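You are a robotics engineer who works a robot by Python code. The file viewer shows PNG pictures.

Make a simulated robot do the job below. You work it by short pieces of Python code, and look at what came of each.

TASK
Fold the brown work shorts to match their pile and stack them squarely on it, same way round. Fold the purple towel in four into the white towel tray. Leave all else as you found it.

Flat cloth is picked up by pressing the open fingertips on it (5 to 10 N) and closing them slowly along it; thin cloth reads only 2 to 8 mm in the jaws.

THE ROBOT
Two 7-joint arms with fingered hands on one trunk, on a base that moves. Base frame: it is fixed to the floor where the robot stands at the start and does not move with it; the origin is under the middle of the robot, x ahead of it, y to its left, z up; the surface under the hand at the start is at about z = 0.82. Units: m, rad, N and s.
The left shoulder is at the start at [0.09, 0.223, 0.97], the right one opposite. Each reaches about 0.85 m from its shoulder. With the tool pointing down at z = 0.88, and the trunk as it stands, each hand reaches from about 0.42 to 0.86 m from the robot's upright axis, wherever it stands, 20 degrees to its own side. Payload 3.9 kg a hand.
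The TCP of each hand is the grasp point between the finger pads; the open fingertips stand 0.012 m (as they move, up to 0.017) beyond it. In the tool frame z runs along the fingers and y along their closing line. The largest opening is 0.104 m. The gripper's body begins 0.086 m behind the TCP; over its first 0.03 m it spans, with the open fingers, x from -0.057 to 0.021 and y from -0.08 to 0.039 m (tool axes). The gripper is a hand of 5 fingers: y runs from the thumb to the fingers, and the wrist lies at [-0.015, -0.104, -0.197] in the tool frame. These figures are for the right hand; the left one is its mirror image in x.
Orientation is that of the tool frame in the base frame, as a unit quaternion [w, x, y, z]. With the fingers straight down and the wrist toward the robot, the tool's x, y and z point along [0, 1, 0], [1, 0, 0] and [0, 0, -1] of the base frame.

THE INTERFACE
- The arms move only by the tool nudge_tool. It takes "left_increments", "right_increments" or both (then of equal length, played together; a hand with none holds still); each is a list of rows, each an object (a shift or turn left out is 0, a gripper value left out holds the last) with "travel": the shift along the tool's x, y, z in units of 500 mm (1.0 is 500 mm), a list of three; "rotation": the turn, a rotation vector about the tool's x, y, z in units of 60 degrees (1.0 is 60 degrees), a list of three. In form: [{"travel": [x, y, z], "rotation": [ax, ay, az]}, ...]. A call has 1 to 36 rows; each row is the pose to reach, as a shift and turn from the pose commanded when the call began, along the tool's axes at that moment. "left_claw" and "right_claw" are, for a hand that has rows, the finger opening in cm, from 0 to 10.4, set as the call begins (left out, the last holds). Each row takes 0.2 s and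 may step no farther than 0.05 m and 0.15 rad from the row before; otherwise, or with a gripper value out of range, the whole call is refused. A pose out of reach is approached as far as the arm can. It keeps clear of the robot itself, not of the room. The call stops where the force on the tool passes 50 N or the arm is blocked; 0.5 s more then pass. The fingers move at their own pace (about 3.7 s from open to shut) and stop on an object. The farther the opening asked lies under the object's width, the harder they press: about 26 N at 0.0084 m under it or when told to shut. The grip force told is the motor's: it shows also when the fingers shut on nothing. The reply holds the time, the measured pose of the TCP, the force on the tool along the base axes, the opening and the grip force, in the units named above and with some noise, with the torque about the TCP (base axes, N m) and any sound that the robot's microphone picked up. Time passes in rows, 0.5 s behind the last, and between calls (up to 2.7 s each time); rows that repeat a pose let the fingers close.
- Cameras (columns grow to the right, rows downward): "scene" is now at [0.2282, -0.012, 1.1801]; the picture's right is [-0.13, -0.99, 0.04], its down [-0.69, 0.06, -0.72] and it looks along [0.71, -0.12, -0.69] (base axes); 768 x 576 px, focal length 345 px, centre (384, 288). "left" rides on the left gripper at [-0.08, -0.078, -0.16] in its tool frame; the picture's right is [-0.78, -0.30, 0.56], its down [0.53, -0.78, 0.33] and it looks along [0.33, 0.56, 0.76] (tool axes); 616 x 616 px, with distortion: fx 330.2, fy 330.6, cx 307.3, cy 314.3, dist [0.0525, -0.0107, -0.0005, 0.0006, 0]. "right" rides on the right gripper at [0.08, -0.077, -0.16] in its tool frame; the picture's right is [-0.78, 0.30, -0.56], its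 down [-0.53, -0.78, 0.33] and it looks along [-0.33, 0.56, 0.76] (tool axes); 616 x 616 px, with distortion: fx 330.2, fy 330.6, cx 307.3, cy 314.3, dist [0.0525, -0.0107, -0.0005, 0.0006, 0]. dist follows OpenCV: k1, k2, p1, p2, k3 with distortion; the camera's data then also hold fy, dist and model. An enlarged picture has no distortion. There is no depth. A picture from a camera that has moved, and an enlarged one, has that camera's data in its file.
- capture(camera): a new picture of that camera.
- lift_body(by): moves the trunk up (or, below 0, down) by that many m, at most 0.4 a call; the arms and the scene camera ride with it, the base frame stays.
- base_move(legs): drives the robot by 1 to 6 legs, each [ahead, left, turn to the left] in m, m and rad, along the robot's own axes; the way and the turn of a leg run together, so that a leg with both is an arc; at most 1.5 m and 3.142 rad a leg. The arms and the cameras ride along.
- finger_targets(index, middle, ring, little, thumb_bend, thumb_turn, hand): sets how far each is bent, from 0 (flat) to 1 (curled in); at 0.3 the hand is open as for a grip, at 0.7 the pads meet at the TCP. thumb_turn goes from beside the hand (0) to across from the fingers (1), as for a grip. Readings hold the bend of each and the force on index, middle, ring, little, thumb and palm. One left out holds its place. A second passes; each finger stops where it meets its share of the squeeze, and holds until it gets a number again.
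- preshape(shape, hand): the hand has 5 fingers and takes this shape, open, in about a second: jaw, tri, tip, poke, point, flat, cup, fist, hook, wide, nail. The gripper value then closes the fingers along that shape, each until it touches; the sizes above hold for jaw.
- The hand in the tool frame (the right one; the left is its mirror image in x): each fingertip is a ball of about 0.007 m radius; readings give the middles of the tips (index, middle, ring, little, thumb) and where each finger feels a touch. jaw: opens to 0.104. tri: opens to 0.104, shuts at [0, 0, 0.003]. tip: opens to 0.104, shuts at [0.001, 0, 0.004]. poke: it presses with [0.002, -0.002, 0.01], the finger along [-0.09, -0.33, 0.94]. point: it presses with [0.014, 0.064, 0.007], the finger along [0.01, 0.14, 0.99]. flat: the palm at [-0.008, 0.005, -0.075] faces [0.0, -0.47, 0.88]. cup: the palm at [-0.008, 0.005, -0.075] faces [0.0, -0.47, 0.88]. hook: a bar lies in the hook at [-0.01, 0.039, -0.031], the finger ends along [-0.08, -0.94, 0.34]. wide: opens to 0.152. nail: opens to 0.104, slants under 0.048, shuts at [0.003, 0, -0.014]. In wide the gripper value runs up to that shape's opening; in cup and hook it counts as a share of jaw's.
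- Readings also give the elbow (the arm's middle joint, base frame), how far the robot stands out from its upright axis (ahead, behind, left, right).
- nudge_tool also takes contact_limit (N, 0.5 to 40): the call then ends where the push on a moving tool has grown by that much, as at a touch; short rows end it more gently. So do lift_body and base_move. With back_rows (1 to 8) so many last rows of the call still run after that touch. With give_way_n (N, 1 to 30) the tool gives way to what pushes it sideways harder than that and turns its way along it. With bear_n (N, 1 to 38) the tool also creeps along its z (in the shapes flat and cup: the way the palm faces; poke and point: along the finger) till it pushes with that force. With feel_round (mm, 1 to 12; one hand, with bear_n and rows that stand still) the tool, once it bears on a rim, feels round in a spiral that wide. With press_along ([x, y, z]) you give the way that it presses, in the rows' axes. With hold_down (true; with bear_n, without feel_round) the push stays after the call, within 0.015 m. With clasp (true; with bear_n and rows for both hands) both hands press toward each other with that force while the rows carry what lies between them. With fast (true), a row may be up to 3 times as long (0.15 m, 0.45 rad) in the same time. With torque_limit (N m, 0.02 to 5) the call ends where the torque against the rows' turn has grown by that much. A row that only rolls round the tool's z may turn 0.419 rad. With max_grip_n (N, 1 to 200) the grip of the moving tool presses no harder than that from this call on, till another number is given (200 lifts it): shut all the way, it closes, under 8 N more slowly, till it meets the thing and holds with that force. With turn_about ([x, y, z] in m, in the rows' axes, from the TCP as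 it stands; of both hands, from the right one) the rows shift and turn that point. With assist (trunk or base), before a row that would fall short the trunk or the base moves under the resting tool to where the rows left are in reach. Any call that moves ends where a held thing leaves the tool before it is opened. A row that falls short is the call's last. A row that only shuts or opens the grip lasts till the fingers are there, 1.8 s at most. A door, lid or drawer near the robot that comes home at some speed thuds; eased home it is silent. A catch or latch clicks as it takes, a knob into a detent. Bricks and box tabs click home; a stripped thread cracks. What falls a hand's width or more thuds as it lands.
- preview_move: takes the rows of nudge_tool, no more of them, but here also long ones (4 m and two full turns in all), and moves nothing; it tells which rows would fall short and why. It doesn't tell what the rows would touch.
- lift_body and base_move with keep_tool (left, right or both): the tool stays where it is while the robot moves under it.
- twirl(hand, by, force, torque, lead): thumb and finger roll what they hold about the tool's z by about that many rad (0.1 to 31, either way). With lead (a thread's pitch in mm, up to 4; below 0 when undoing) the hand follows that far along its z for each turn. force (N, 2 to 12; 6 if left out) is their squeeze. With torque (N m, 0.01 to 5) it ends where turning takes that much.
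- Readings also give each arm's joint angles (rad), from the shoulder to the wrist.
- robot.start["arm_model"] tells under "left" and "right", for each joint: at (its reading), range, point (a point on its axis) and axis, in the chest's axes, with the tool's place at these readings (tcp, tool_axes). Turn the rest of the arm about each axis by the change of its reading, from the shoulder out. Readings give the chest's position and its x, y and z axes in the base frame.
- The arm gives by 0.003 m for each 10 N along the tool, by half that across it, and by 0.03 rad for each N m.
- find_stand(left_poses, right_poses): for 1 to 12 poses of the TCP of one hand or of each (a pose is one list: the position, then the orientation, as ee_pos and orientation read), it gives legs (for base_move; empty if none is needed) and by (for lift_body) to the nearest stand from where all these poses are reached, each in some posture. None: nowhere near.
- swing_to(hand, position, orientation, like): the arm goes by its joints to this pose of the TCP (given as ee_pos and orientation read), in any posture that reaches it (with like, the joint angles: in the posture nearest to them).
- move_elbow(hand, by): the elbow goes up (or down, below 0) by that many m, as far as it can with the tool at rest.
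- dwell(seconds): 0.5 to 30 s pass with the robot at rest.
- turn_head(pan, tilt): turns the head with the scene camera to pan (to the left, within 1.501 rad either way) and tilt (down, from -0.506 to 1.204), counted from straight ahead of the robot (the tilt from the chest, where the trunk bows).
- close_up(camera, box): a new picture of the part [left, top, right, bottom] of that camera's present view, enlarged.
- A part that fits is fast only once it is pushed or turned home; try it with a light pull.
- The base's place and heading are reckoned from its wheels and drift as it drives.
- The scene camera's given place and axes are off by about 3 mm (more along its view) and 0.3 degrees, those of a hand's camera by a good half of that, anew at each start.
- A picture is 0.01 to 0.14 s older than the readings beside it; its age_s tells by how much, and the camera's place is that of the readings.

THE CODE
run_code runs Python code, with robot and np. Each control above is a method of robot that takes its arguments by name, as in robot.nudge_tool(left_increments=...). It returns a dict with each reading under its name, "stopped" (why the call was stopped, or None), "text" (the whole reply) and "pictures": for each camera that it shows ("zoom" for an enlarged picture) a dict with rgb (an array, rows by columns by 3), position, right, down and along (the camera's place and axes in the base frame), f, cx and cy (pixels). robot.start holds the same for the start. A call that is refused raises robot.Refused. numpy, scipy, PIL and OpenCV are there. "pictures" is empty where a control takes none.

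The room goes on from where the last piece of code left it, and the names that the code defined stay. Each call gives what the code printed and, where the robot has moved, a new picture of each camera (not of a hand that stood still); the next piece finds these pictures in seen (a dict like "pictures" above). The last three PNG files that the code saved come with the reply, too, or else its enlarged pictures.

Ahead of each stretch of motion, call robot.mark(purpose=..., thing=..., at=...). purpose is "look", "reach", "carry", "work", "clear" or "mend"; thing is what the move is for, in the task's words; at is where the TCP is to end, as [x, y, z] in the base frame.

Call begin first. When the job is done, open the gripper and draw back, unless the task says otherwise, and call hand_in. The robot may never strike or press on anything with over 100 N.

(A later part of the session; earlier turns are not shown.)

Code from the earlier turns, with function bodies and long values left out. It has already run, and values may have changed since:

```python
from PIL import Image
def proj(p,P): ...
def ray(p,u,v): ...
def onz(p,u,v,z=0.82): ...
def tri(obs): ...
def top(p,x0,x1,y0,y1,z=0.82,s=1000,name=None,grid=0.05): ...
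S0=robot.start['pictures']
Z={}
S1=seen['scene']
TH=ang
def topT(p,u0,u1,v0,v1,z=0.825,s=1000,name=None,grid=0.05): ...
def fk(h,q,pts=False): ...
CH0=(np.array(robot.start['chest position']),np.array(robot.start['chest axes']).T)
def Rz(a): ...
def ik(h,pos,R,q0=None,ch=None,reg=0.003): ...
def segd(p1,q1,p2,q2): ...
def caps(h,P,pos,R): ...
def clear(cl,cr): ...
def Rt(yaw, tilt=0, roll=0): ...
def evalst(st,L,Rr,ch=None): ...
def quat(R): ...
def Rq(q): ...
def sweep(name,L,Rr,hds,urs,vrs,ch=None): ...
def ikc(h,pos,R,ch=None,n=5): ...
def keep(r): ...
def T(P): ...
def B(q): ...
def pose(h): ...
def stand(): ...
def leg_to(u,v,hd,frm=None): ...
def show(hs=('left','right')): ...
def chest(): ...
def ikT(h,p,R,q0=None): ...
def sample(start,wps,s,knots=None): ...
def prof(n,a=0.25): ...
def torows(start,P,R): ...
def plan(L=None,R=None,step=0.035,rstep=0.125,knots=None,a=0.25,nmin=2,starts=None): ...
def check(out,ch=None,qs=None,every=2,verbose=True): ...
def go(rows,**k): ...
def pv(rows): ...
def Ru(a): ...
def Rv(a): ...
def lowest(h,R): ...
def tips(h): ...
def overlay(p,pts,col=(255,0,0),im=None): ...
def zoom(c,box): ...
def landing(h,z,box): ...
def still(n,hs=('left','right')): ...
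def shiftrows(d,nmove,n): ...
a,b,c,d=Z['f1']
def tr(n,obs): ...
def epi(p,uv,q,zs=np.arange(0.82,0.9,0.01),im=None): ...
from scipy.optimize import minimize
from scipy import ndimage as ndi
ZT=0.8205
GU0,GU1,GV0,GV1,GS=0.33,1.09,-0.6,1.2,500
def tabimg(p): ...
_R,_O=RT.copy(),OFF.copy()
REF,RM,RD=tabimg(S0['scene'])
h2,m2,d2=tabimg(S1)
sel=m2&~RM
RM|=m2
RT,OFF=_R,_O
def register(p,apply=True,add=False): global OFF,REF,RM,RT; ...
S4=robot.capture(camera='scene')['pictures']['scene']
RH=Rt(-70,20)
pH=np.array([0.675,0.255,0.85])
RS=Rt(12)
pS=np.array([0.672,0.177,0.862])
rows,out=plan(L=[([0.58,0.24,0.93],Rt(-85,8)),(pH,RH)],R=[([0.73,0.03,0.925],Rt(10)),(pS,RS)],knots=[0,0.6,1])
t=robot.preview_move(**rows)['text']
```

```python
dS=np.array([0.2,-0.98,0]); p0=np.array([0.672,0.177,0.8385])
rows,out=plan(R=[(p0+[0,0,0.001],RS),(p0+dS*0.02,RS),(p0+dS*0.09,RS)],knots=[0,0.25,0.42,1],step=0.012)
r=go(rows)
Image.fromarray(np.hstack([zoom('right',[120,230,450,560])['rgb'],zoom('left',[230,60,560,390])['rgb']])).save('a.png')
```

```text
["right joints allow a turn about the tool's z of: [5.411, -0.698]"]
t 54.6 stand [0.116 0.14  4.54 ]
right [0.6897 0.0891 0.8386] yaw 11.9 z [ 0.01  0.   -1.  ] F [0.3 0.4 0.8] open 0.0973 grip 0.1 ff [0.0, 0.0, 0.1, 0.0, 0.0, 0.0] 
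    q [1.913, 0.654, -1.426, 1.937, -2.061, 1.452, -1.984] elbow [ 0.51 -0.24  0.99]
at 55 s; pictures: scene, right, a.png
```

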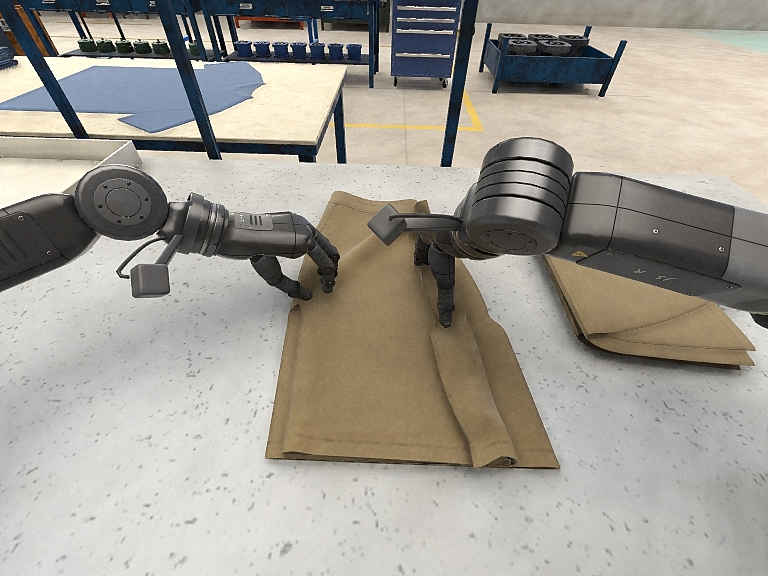

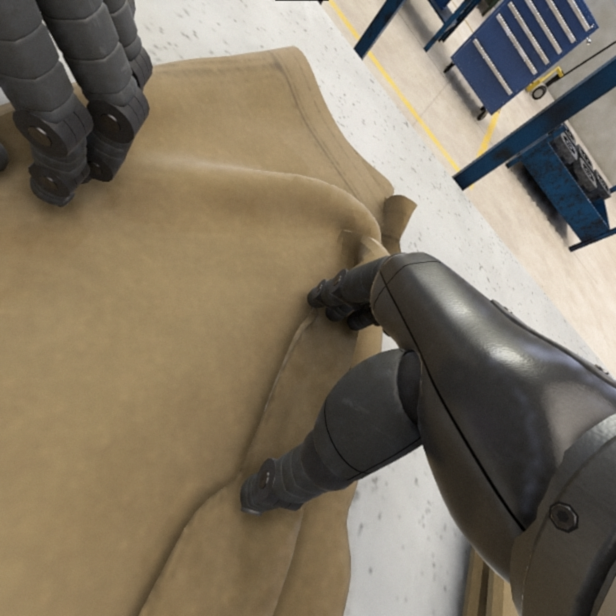

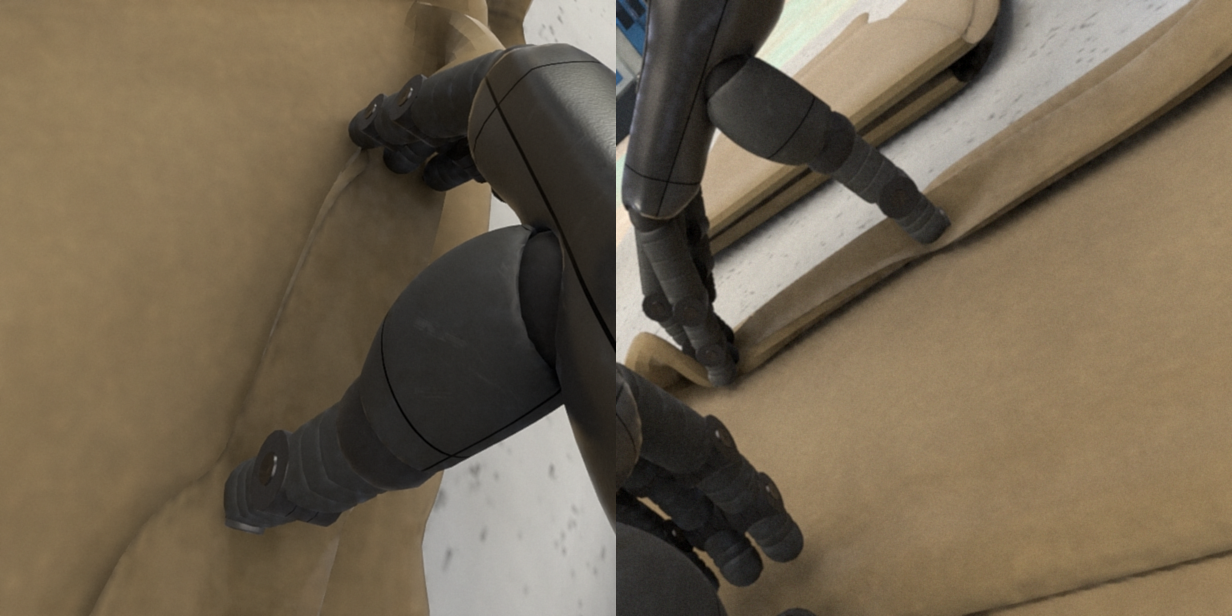

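```python
rows,out=plan(R=[(p0+dS*0.195,RS),(p0+dS*0.208+[0,0,0.012],RS),(p0+dS*0.205+[-0.005,0,0.06],RS)],knots=[0,0.65,0.78,1],step=0.016,a=0.15)
r=go(rows)
topT(robot.capture(camera='scene')['pictures']['scene'],0.35,1.05,-0.2,0.45,z=0.83,s=1400,name='a.png');
```

```text
["right joints allow a turn about the tool's z of: [2.618, -0.524]"]
t 61.5 stand [0.116 0.14  4.54 ]
right [ 0.709  -0.0243  0.8976] yaw 12.3 z [-0.  0. -1.] F [ 0.2 -0.2  0. ] open 0.0996 grip 0.0 ff [0.0, 0.0, 0.0, 0.0, 0.1, 0.1] 
    q [1.979, 0.916, -1.319, 1.88, -1.866, 1.438, -2.318] elbow [ 0.46 -0.31  1.  ]
at 62 s; pictures: scene, right, a.png
```

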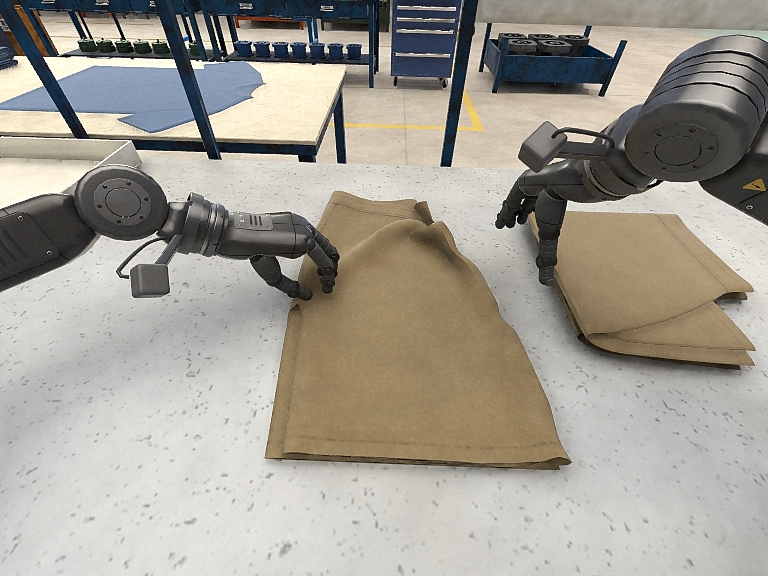

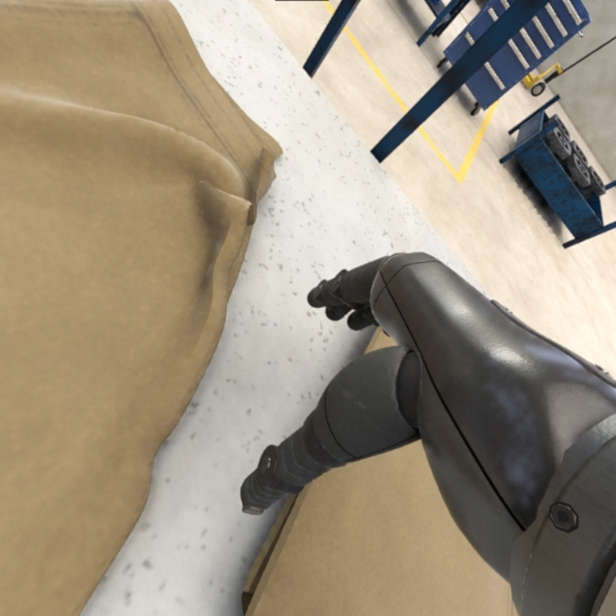

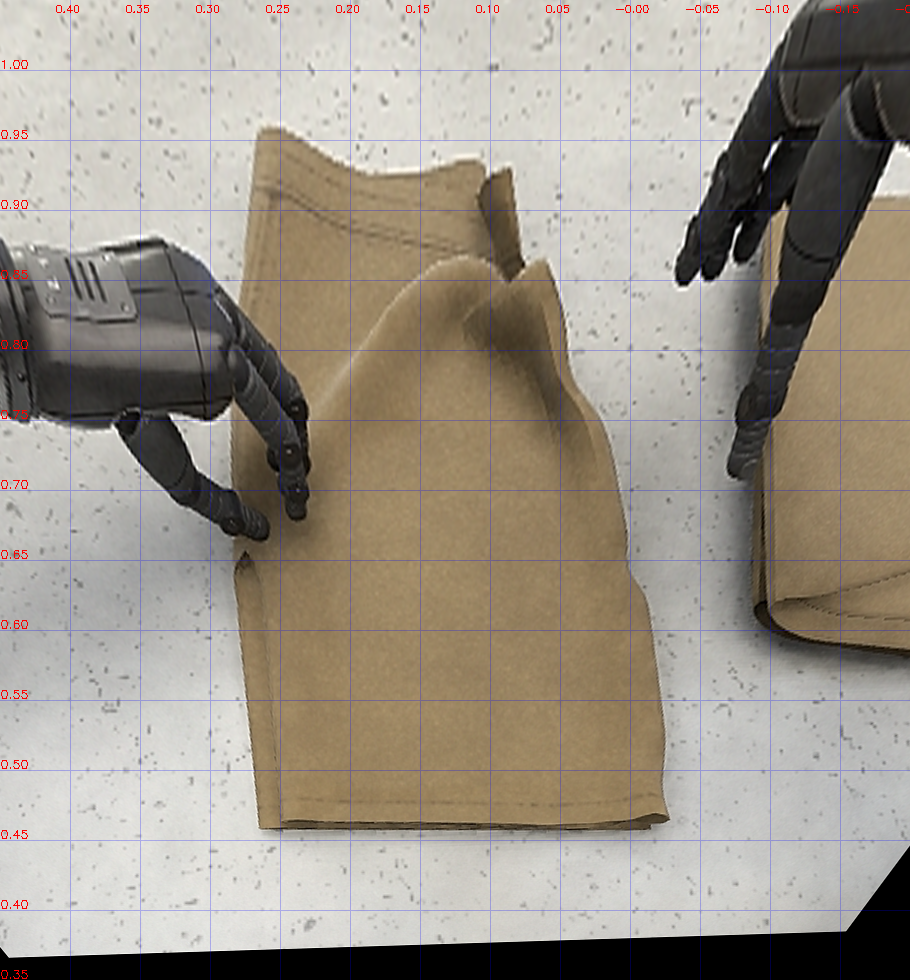

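```python
a=zoom('scene',[360,180,490,278]); b=zoom('right',[160,110,320,270]); c=zoom('left',[150,130,400,380])
Image.fromarray(np.hstack([a['rgb'],b['rgb'][:576]])).save('a.png'); Image.fromarray(c['rgb']).save('b.png'); Z['f2']=(a,b)
```

```text
at 63 s; pictures: a.png, b.png
```

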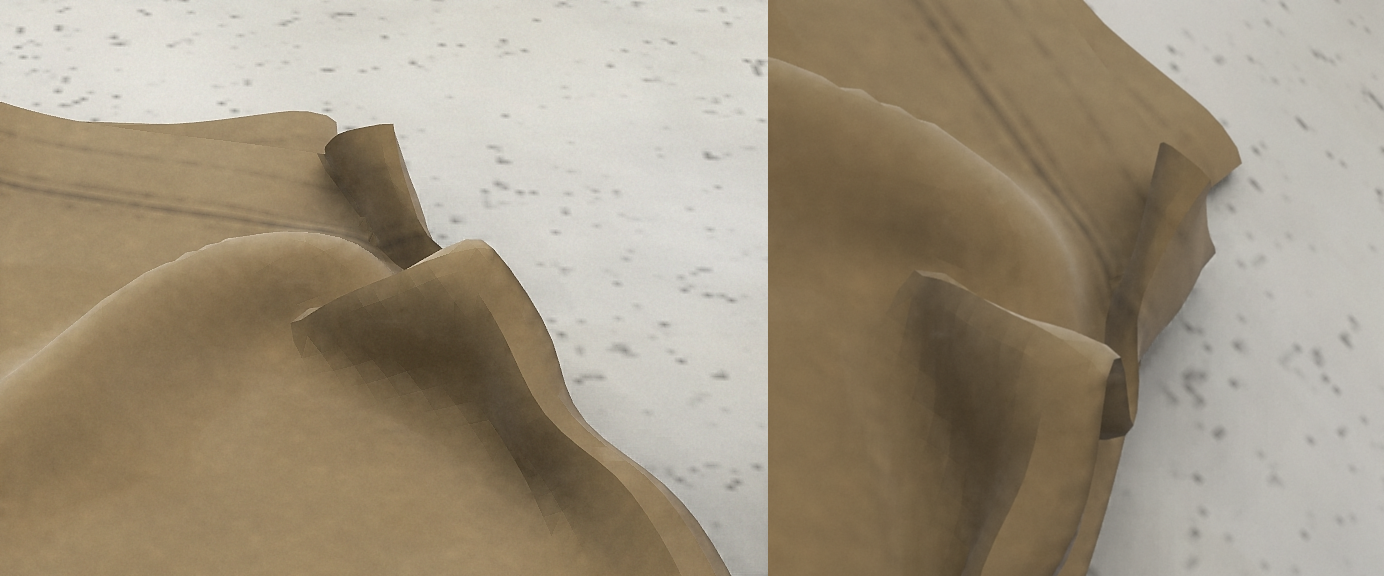

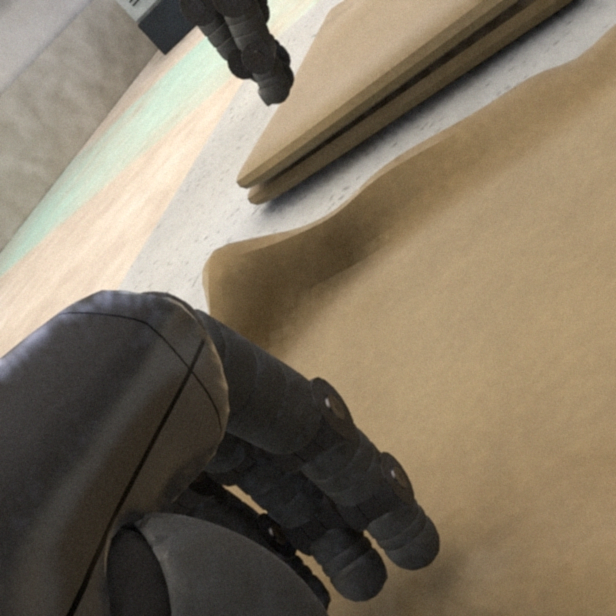

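```python
a,b=Z['f2']
tr('curl corner',[(a,393,124),(b,441,180)]); tr('curl corner2',[(a,326,145),(b,395,143)]); tr('pleat top',[(a,475,240),(b,348,357)]); tr('bottom corner',[(a,336,120),(b,471,162)])
print(T(onz(a,320,155,0.83)),T(onz(a,385,238,0.83)))
RD_=Rt(0,25); th_off=RD_@np.array([-0.0005,-0.0225,0.0035])
def viath(p): return np.array(p)+[0,0,0.007]-th_off
rows,out=plan(R=[(viath([0.83,0.08,0.90]),Rt(5,18)),(viath([0.882,0.128,0.86]),RD_),(viath([0.882,0.128,0.838]),RD_)],knots=[0,0.5,0.85,1],nmin=15)
check(out); t=robot.preview_move(**rows)['text']; print(t[:200])
if 'would fall short' not in t:
    r=go(rows,right_claw=3.0); print(tips('right'))
    a,pa=landing('right',0.83,[190,270,410,490]); Image.fromarray(a).save('a.png')
```

```text
curl corner [0.8713 0.0906 0.864 ] [array([0.2, 0.7]), array([ 0.2, -1.1])]
curl corner2 [0.8907 0.1083 0.8455] [array([-0.8, -2.2]), array([-1.2,  2.7])]
pleat top [0.8068 0.0724 0.8678] [array([0.8, 1.4]), array([ 0.2, -2.4])]
bottom corner [0.9405 0.1013 0.8234] [array([0.3, 1.2]), array([ 0.4, -1.6])]
[0.9088 0.1082 0.83  ] [0.8635 0.09   0.83  ]
rows 15 short {'left': np.float64(0.0), 'right': np.float64(0.0)} clear 0.034 elbow z 0.97 {'left': array([ 1.85,  0.82, -1.5 ,  1.7 ,  2.1 , -0.76, -0.65]), 'right': array([ 1.85,  0.31, -1.49,  1.25, -2.58,  1.13, -1.92])}
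every row is in reach
right fingertips at the last pose, as now bent (base frame): [[0.956, -0.151, 0.88], [0.952, -0.167, 0.879], [0.946, -0.182, 0.883], [0.932, -0.195, 0.899], [0.852, -0.125, 0.832
["right joints allow a turn about the tool's z of: [1.222, -0.698]"]
t 66.2 stand [0.116 0.14  4.54 ]
right [0.9008 0.1291 0.8576] yaw 0.1 z [ 0.42 -0.   -0.91] F [0.2 0.2 0.2] open 0.0312 grip 0.0 ff [0.0, 0.0, 0.0, 0.1, 0.0, 0.0] 
    q [1.868, 0.321, -1.51, 1.271, -2.574, 1.134, -1.908] elbow [ 0.55 -0.13  0.98]
[[0.9219 0.1351 0.8623]
 [0.9225 0.1185 0.8635]
 [0.9209 0.1026 0.8675]
 [0.9176 0.0863 0.879 ]
 [0.8811 0.1286 0.8453]]
at 66 s; pictures: scene, right, a.png
```

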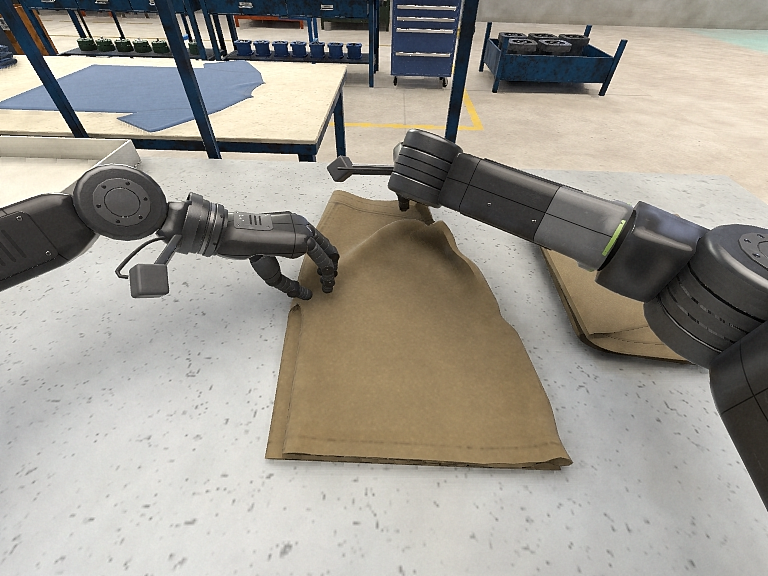

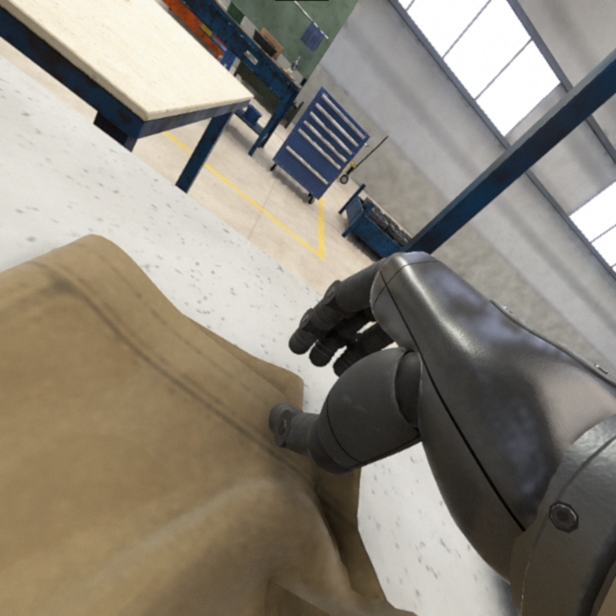

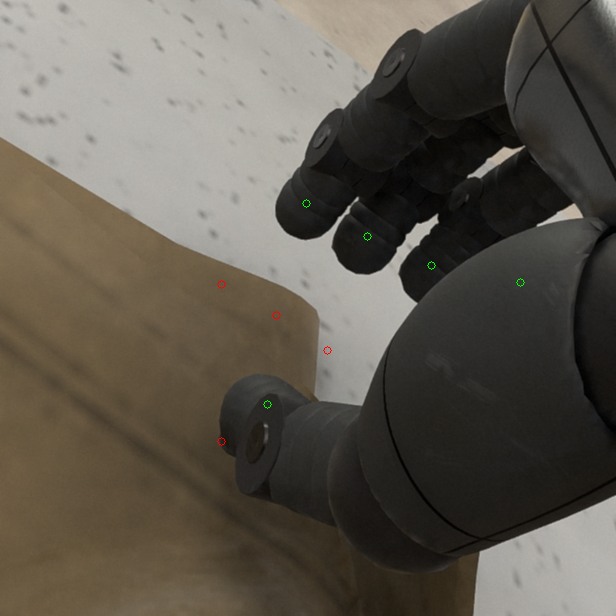

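```python
p,R=pose('right'); p1=p+[0.002,0,-0.012]
rows,out=plan(R=[(p1,R),(p1+[0.028,0.03,0],R)],knots=[0,0.35,1],step=0.007)
r=go(rows); print(tips('right')[4])
```

```text
["right joints allow a turn about the tool's z of: [0.873, -0.698]"]
t 72.5 stand [0.116 0.14  4.54 ]
right [0.9308 0.1594 0.8465] yaw 0.2 z [ 0.42 -0.   -0.91] F [-0.7 -0.6  2. ] open 0.0293 grip 0.1 ff [0.0, 0.0, 0.0, 0.0, 0.1, 0.0] 
    q [1.855, 0.169, -1.518, 1.016, -2.564, 1.037, -1.955] elbow [ 0.55 -0.09  0.97]
[0.9111 0.1588 0.8343]
at 73 s; pictures: scene, right
```

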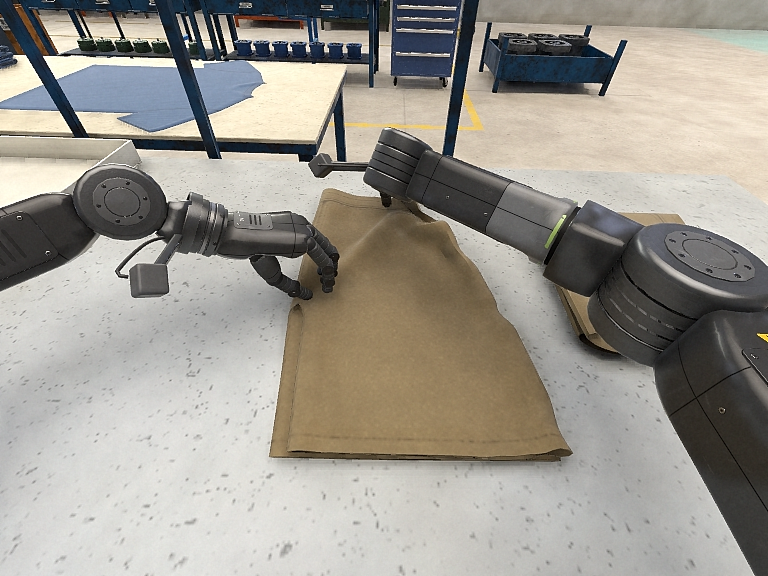

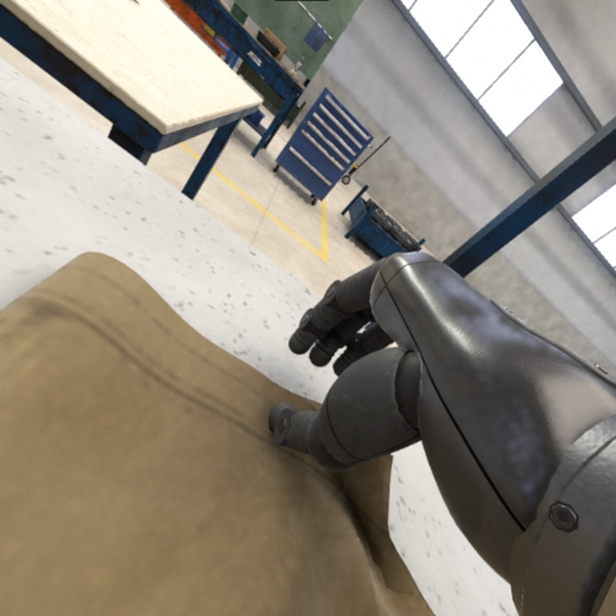

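```python
p,R=pose('right')
rows,out=plan(R=[(p+[0,-0.004,0.006],R),(p+[0,-0.085,0.005],R),(p+[-0.02,-0.11,0.04],R),(np.array([0.82,-0.03,0.95]),Rt(0,10))],knots=[0,0.12,0.5,0.68,1],step=0.02,a=0.15)
check(out); r=go(rows)
topT(robot.capture(camera='scene')['pictures']['scene'],0.35,1.05,-0.2,0.45,z=0.83,s=1400,name='a.png');
a=zoom('scene',[300,170,490,312]); Image.fromarray(a['rgb']).save('b.png')
```

```text
rows 28 short {'left': np.float64(0.0), 'right': np.float64(0.0)} clear 0.038 elbow z 0.97 {'left': array([ 1.85,  0.82, -1.5 ,  1.7 ,  2.1 , -0.76, -0.64]), 'right': array([ 2.06,  0.73, -1.39,  1.52, -2.06,  1.36, -2.27])}
["right joints allow a turn about the tool's z of: [1.92, -0.524]"]
t 78.5 stand [0.116 0.14  4.54 ]
right [ 0.8197 -0.0311  0.9492] yaw -0.0 z [ 0.17  0.   -0.98] F [0.3 0.1 0. ] open 0.0313 grip 0.1 ff [0.0, 0.0, 0.0, 0.0, 0.0, 0.1] 
    q [2.073, 0.737, -1.396, 1.529, -2.049, 1.358, -2.265] elbow [ 0.49 -0.26  1.03]
at 78 s; pictures: scene, right, a.png, b.png
```

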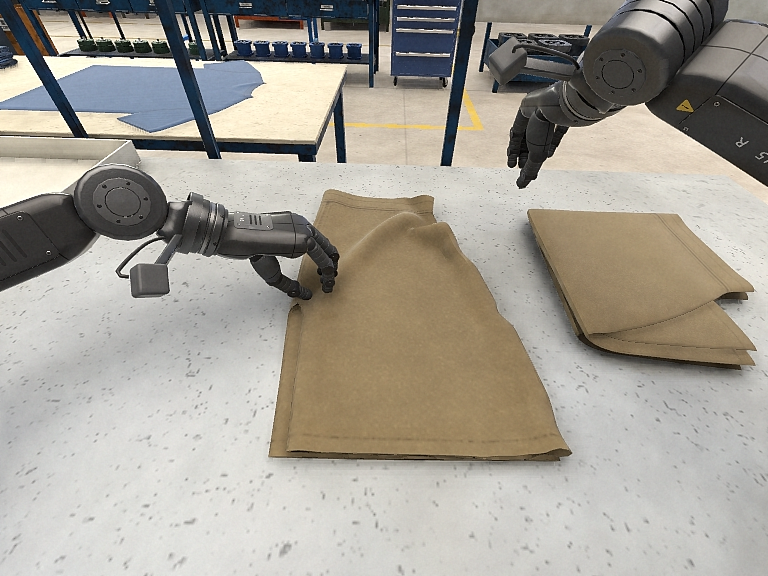

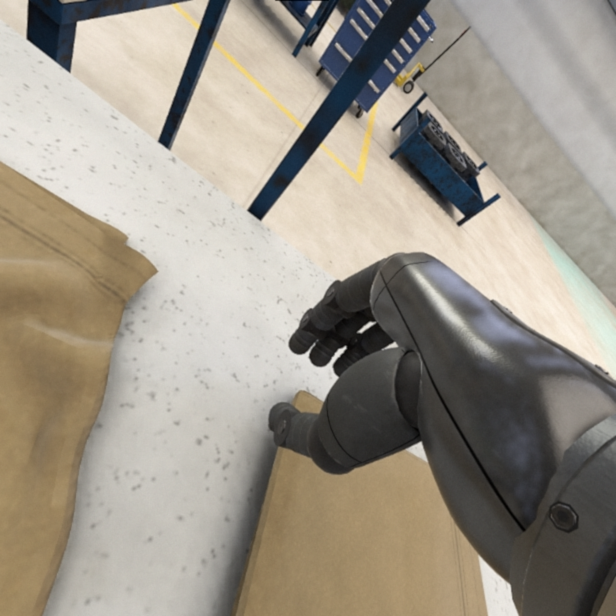

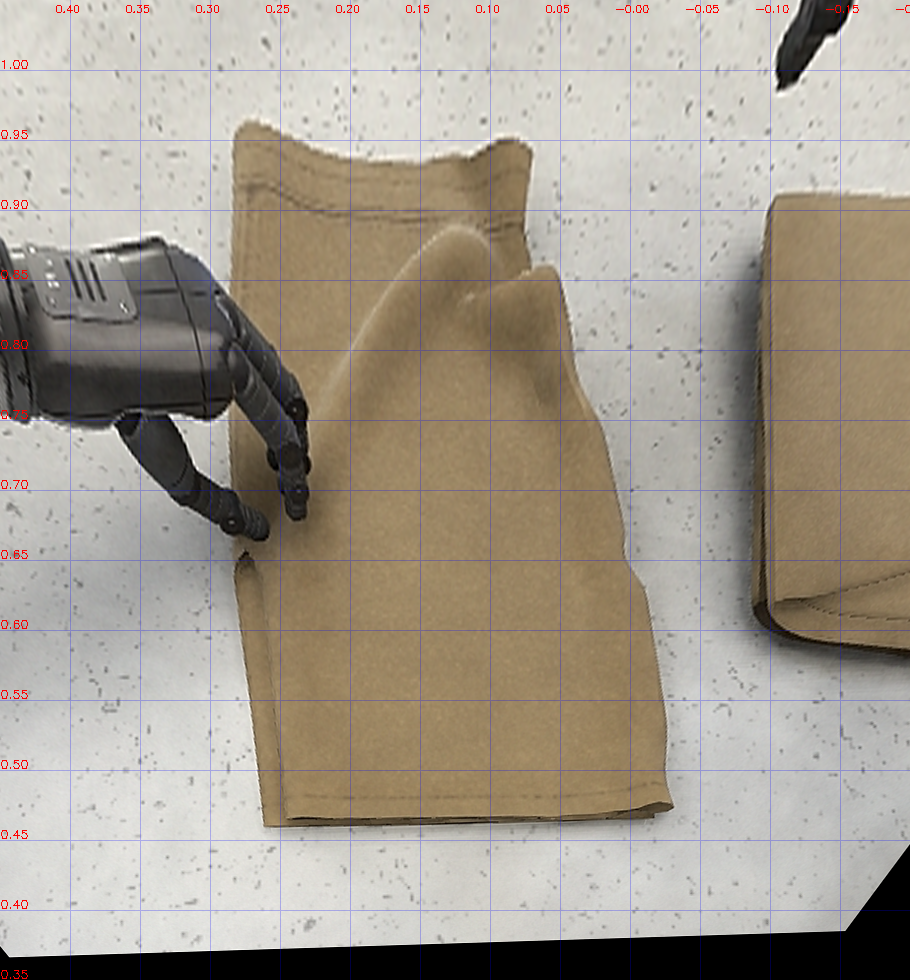

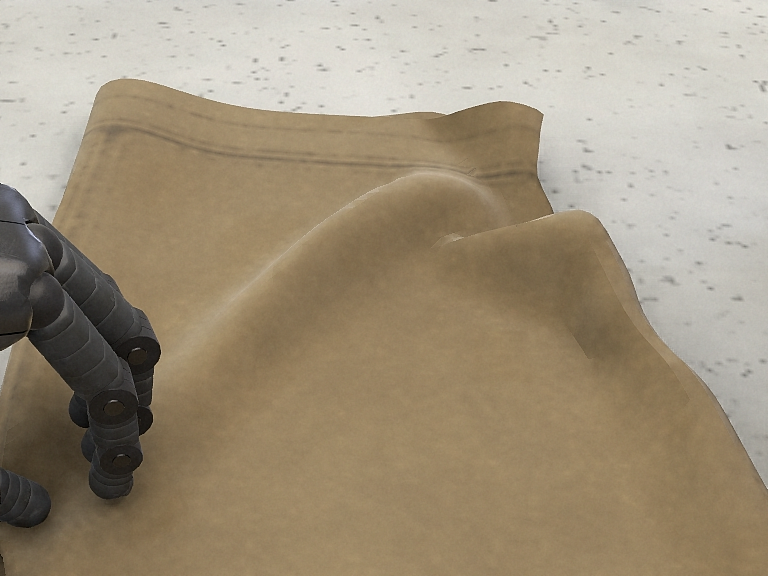

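```python
P5=zoom('scene',[515,195,765,383]); Image.fromarray(P5['rgb']).save('a.png')
# start pictures, restated in the present frame
def moved(p):
    q=dict(p); M=RT@Rz(TH).T
    q['position']=M@p['position']+OFF
    for k in('right','down','along'): q[k]=M@p[k]
    return q
P0=moved(Z['pile'])
Image.fromarray(np.hstack([P0['rgb'],P5['rgb']])).save('a.png')
```

```text
at 78 s; pictures: a.png
```

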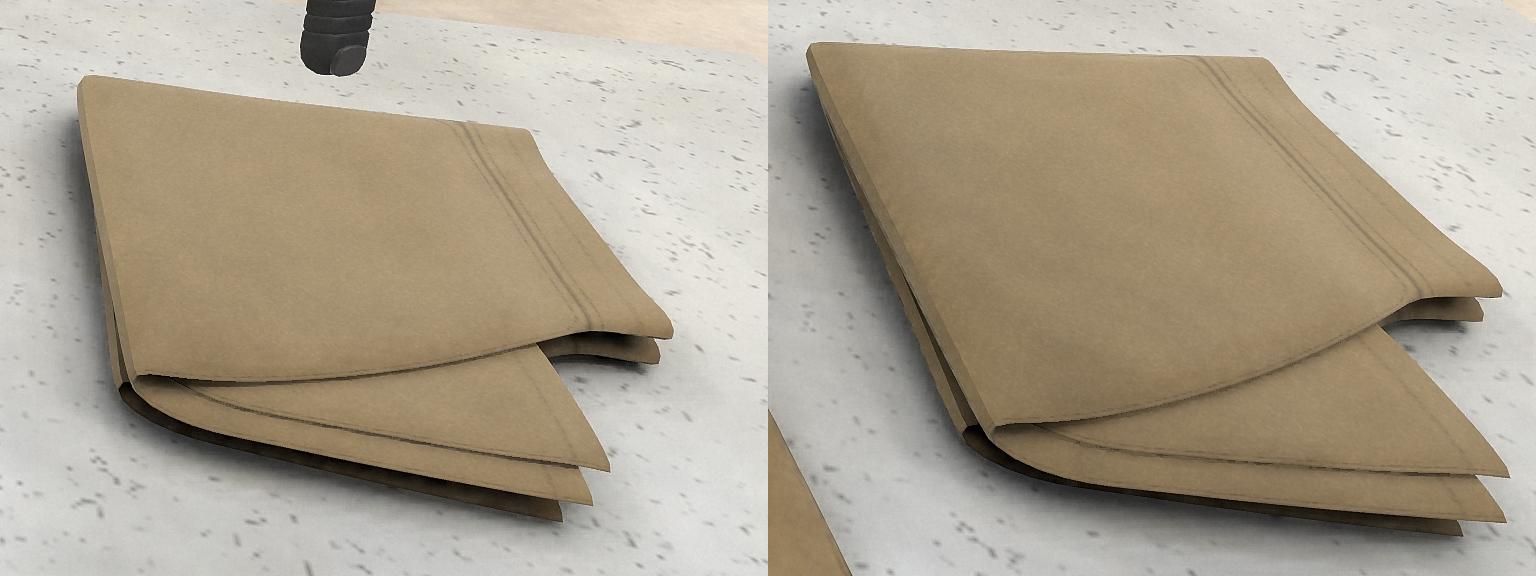

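```python
PILE={}
for n,p1,p2 in [('far fold',(86,75),(45,42)),('far waist',(527,129),(498,58)),('near waist',(673,337),(735,296)),('near waist low',(659,362),(715,320)),('hem1',(610,471),(741,477)),('hem2',(593,504),(739,522)),('hem3',(562,521),(695,536)),('near fold',(136,376),(227,427))]:
    PILE[n]=tr(n,[(P0,*p1),(P5,*p2)])
def pair(cu,cv,z,psi,tilt,half=0.10):
    Rp=Rz(np.radians(psi)); c=np.array([cu,cv,z]); Tl=Rv(-tilt)
    return (c+Rp@[0,half,0],Rp@Tl@RL2),(c+Rp@[0,-half,0],Rp@Tl@RR2)
RL2=Rt(0,1,-5); RR2=Rt(8,2,11)
print(pair(0.747,-0.1,0.875,-90,45)[0][1][:,2])
ch=(CH0[0]+[-0.02,0,0.15],CH0[1])
for nm,a_,vrs in (('A',(0.747,-0.42,1.11,-90,30),(-0.3,-0.2,-0.1,0,0.1)),('B',(0.747,-0.25,0.97,-90,40),(-0.1,0,0.1,0.2,0.3)),('C',(0.747,-0.11,0.875,-90,45),(0,0.1,0.2,0.3,0.4))):
    sweep(nm,*pair(*a_),(-20,-30,-40),(0.17,),vrs,ch)
```

```text
far fold [ 0.8788 -0.0914  0.8496] [array([ 0.3, -0.4]), array([-0.2,  0.3])]
far waist [ 0.8807 -0.3518  0.8468] [array([ 0.1, -0.1]), array([0., 0.])]
near waist [ 0.6929 -0.3537  0.8441] [array([-0.3,  0.2]), array([ 0.5, -0.4])]
near waist low [ 0.6934 -0.3574  0.8279] [array([-0.4,  0.3]), array([ 0.5, -0.4])]
hem1 [ 0.5949 -0.2879  0.8412] [array([-0.6,  0.4]), array([ 0.8, -0.6])]
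hem2 [ 0.5756 -0.2748  0.8391] [array([-0.6,  0.5]), array([ 0.9, -0.7])]
hem3 [ 0.5794 -0.2731  0.8228] [array([-0.5,  0.4]), array([ 0.7, -0.6])]
near fold [ 0.6058 -0.0909  0.8475] [array([ 0., -0.]), array([ 0.2, -0.1])]
[-0.0872 -0.7166 -0.692 ]
A -20 0.17  | -0.30:   0  17   18 | -0.20:   0   0   18 | -0.10:  28   0   18 | 0.00:  90   0   18 | 0.10: 163   0   18
A -30 0.17  | -0.30:   0  66   18 | -0.20:   0   0   18 | -0.10:   0   0   18 | 0.00:  44   0   18 | 0.10: 116   0   18
A -40 0.17  | -0.30:   0 118   18 | -0.20:   0  28   18 | -0.10:   0   0   18 | 0.00:   2   0   18 | 0.10:  71   0   18
B -20 0.17  | -0.10:   0  51   18 | 0.00:   0   0   18 | 0.10:  32   0   18 | 0.20:  96   0   18 | 0.30: 172   0   18
B -30 0.17  | -0.10:   0  99   18 | 0.00:   0   6   18 | 0.10:   0   0   18 | 0.20:  49   0   18 | 0.30: 124   0   18
B -40 0.17  | -0.10:   0 147   18 | 0.00:   0  53   18 | 0.10:   0   0   18 | 0.20:   4   0   18 | 0.30:  78   0   18
C -20 0.17  | 0.00:   0 125   18 | 0.10:   0  34   18 | 0.20:  32   0   18 | 0.30:  89   0   18 | 0.40: 159   0   18
C -30 0.17  | 0.00:   0 171   18 | 0.10:   0  79   18 | 0.20:   0   0   18 | 0.30:  44   0   18 | 0.40: 112   0   18
C -40 0.17  | 0.00:   0 207   18 | 0.10:   0 116   18 | 0.20:   0  24   18 | 0.30:   2   0   18 | 0.40:  67   0   18
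at 78 s; pictures: none, as the robot has not moved
```

```python
pl,Rl=pose('left')
gL=np.array([0.664,0.243,0.858]); gR=np.array([0.667,0.046,0.858])
rows,out=plan(L=[(pl+[0,0.004,0.035],Rt(-55,14)),(gL+[0,0,0.018],Rt(-15,4,-4)),(gL,RL2)],R=[([0.77,-0.015,0.935],Rt(2,7,3)),(gR+[0.012,-0.012,0.025],Rt(7,3,9)),(gR,RR2)],knots=[0,0.25,0.8,1])
check(out); t=robot.preview_move(**rows)['text']; print(t[:200])
if 'would fall short' not in t:
    robot.mark(purpose='reach',thing='brown work shorts',at=B(gL).tolist())
    r=go(rows,left_claw=7.5,right_claw=7.5); print(tips('left'),tips('right'))
    a,pa=landing('left',0.828,[210,250,470,510]); b,pb=landing('right',0.828,[160,250,420,510])
    Image.fromarray(np.hstack([a,b])).save('a.png')
```

```text
rows 15 short {'left': np.float64(0.0), 'right': np.float64(0.0)} clear 0.016 elbow z 0.97 {'left': array([ 2.24,  0.59, -1.77,  1.95,  1.24, -1.23,  1.41]), 'right': array([ 1.91,  0.89, -1.38,  2.09, -1.98,  1.32, -1.91])}
every row is in reach
left fingertips at the last pose, as now bent (base frame): [[0.72, 0.028, 0.851], [0.726, 0.044, 0.85], [0.731, 0.06, 0.851], [0.738, 0.075, 0.863], [0.694, 0.042, 0.851]]
right
["left joints allow a turn about the tool's z of: [3.665, -2.443]", "right joints allow a turn about the tool's z of: [5.585, -0.698]"]
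t 82.7 stand [0.116 0.14  4.54 ]
left [0.6639 0.2433 0.8543] yaw -0.0 z [ 0.01 -0.09 -1.  ] F [-0.5 -0.1  0. ] open 0.0781 grip 0.1 ff [0.0, 0.1, 0.0, 0.1, 0.0, 0.1] 
    q [2.318, 0.572, -1.862, 1.958, 1.271, -1.157, 1.442] elbow [0.43 0.55 1.09]
right [0.6679 0.0457 0.8571] yaw 7.7 z [ 0.01  0.2  -0.98] F [0.2 0.1 0.2] open 0.074 grip 0.0 ff [0.0, 0.0, 0.0, 0.0, 0.0, 0.1] 
    q [1.897, 0.895, -1.361, 2.096, -1.988, 1.33, -1.904] elbow [ 0.46 -0.3   0.98]
[[0.7089 0.2365 0.8516]
 [0.7076 0.2539 0.8505]
 [0.7091 0.27   0.8528]
 [0.7097 0.287  0.8654]
 [0.6174 0.2421 0.8496]] [[0.7106 0.0574 0.8553]
 [0.7137 0.0425 0.8518]
 [0.7165 0.026  0.8537]
 [0.7187 0.0077 0.8645]
 [0.622  0.0398 0.8529]]
at 83 s; pictures: scene, right, left, a.png
```

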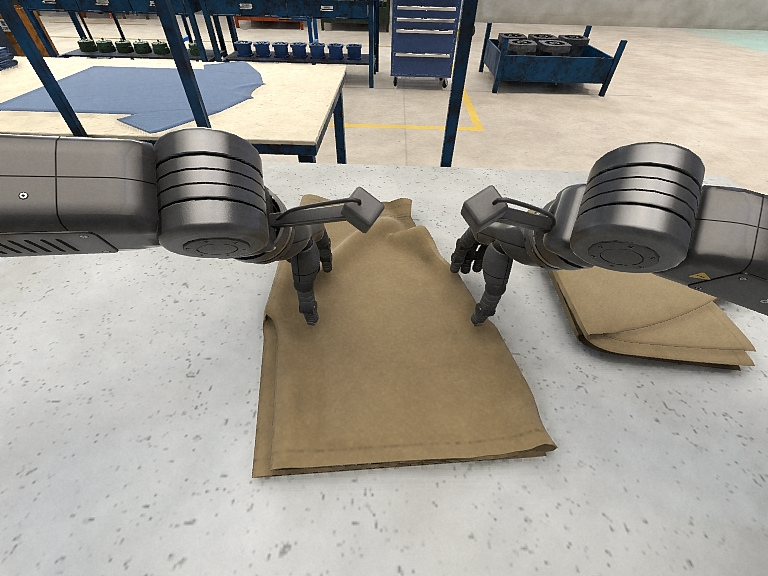

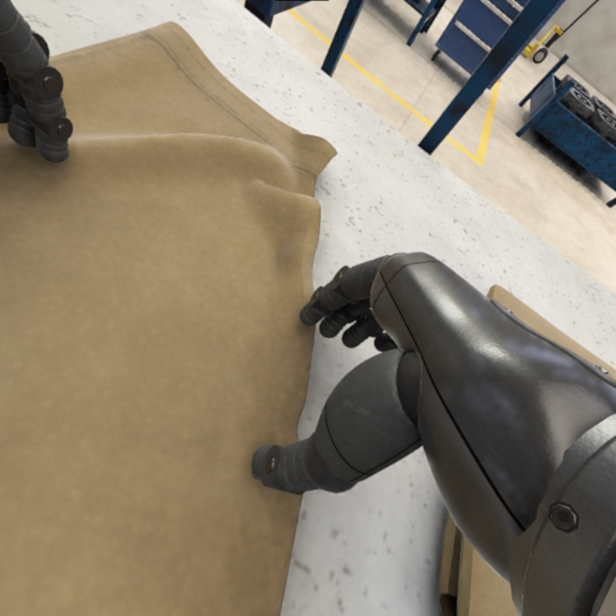

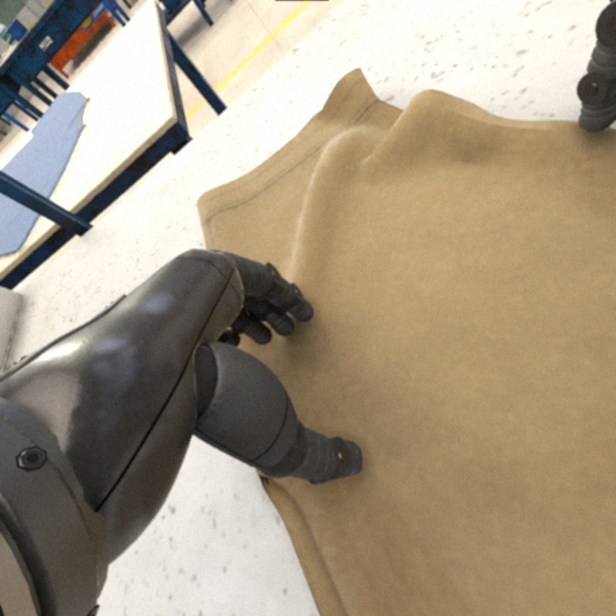

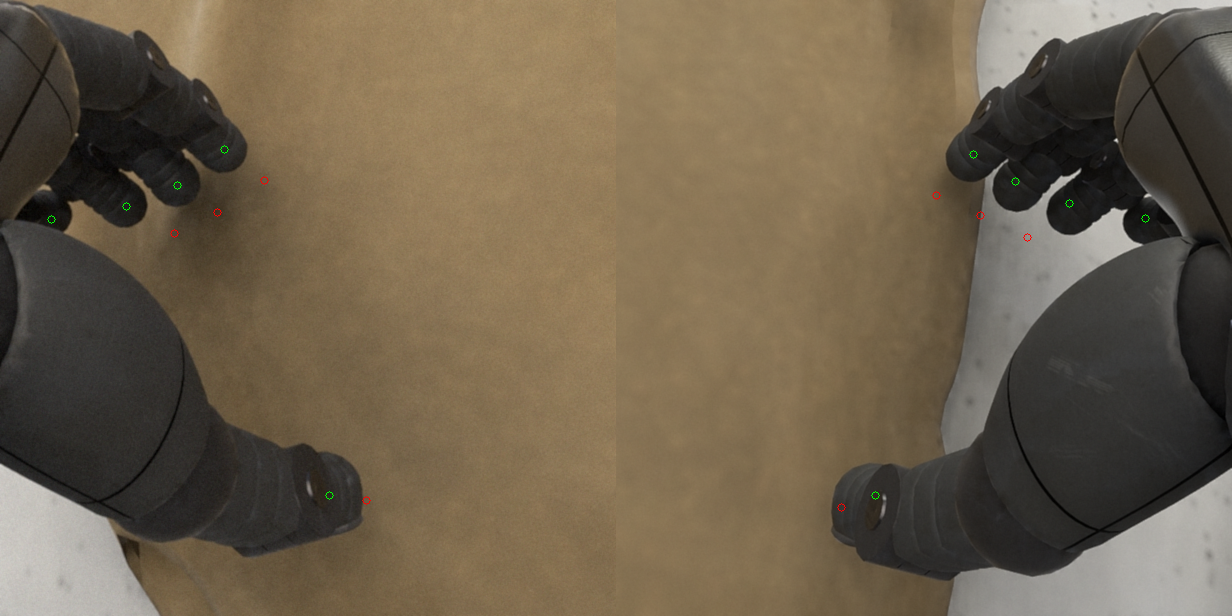

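```python
S5=robot.capture(camera='scene')['pictures']['scene']
im=np.hstack([topT(S5,0.4,1.02,-0.1,0.4,z=0.828,s=1400),topT(seen['right'],0.4,1.02,-0.1,0.4,z=0.828,s=1400)]); Image.fromarray(im).save('a.png')
tr('loop',[(seen['left'],203,194),(seen['right'],172,22)]); tr('waist corner',[(seen['left'],360,68),(seen['right'],336,152)])
```

```text
loop [0.8858 0.2881 0.8614] [array([1.1, 1.2]), array([ 0.5, -1.9])]
waist corner [0.8913 0.113  0.8556] [array([0.6, 1.2]), array([ 0.6, -1.1])]
at 83 s; pictures: a.png
```

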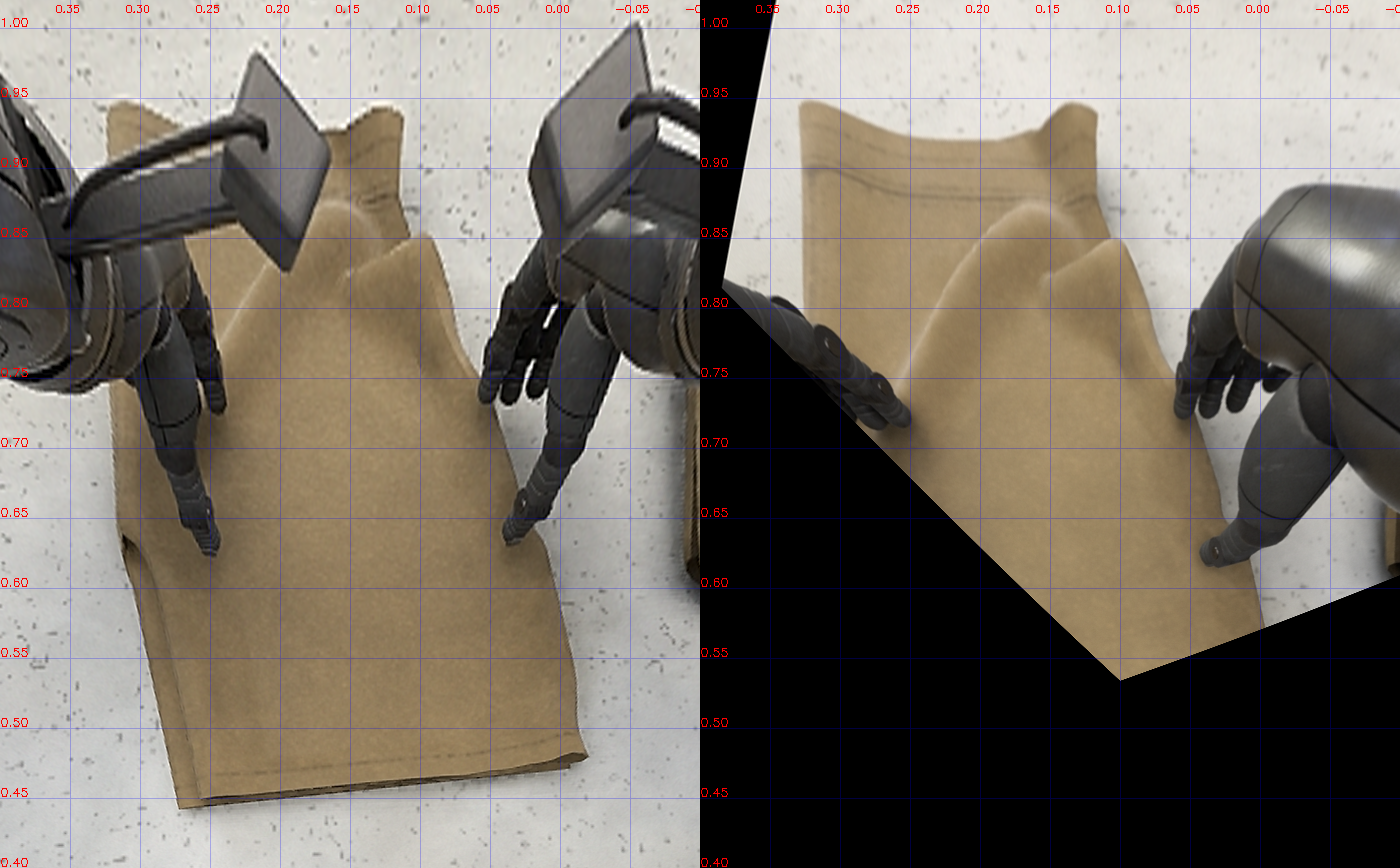

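```python
Rp=Rz(np.radians(4.7)); RLg=Rp@Rt(0,0,-5); RRg=Rp@Rt(4,1,9)
gL=np.array([0.646,0.273,0.843]); gR=np.array([0.662,0.078,0.843])
rows,out=plan(L=[(gL+[0,0,0.013],RLg),(gL,RLg)],R=[(gR+[0,0,0.014],RRg),(gR,RRg)],knots=[0,0.65,1],step=0.012)
check(out); t=robot.preview_move(**rows)['text']; print(t[:100])
if 'would fall short' not in t:
    r=go(rows); r=go(still(6),bear_n=9); print(tips('left'),tips('right'))
```

```text
rows 8 short {'left': np.float64(0.0), 'right': np.float64(0.0)} clear 0.002 elbow z 0.98 {'left': array([ 2.32,  0.65, -1.89,  2.04,  1.24, -1.19,  1.52]), 'right': array([ 1.89,  0.78, -1.4 ,  2.07, -2.03,  1.38, -1.85])}
every row is in reach
left fingertips at the last pose, as now bent (base frame): [[0.743, 0.056, 0.
["left joints allow a turn about the tool's z of: [3.84, -2.269]", "right joints allow a turn about the tool's z of: [5.411, -0.698]"]
t 84.8 stand [0.116 0.14  4.54 ]
left [0.6459 0.2731 0.8427] yaw 4.9 z [ 0.01 -0.08 -1.  ] F [-0.1 -0.  -0.1] open 0.076 grip 8.9 ff [0.0, 0.0, 0.1, 0.1, 0.0, 0.1] 
    q [2.34, 0.649, -1.902, 2.053, 1.246, -1.192, 1.532] elbow [0.42 0.57 1.09]
right [0.6614 0.0786 0.8433] yaw 8.8 z [-0.01  0.16 -0.99] F [0.2 0.1 0.3] open 0.074 grip 0.0 ff [0.0, 0.1, 0.1, 0.0, 0.1, 0.0] 
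    q [1.897, 0.78, -1.393, 2.08, -2.028, 1.386, -1.845] elbow [ 0.49 -0.27  0.98]
["left joints allow a turn about the tool's z of: [3.84, -2.269]", "right joints allow a turn about the tool's z of: [5.411, -0.698]"]
t 86.6 stand [0.116 0.14  4.54 ]
left [0.6467 0.2721 0.8352] yaw 4.9 z [ 0.02 -0.09 -1.  ] F [1.7 0.2 9.3] open 0.0522 grip 0.3 ff [0.1, 0.0, 0.1, 0.1, 0.0, 0.1] 
    q [2.32, 0.644, -1.908, 2.053, 1.211, -1.185, 1.55] elbow [0.42 0.57 1.09]
right [0.662  0.0804 0.8351] yaw 8.9 z [-0.    0.16 -0.99] F [ 0.1 -1.4 11.6] open 0.0772 grip 4.2 ff [0.0, 0.0, 0.0, 0.0, 0.0, 0.1] 
    q [1.876, 0.778, -1.403, 2.082, -2.061, 1.37, -1.838] elbow [ 0.49 -0.27  0.98]
[[0.679  0.2687 0.8322]
 [0.679  0.2863 0.8306]
 [0.6714 0.3012 0.8325]
 [0.6717 0.3185 0.8441]
 [0.6122 0.2688 0.832 ]] [[0.7045 0.0929 0.8326]
 [0.7067 0.0774 0.8306]
 [0.711  0.0615 0.8323]
 [0.7136 0.0437 0.8438]
 [0.6162 0.0735 0.8314]]
at 87 s; pictures: scene, right, left
```

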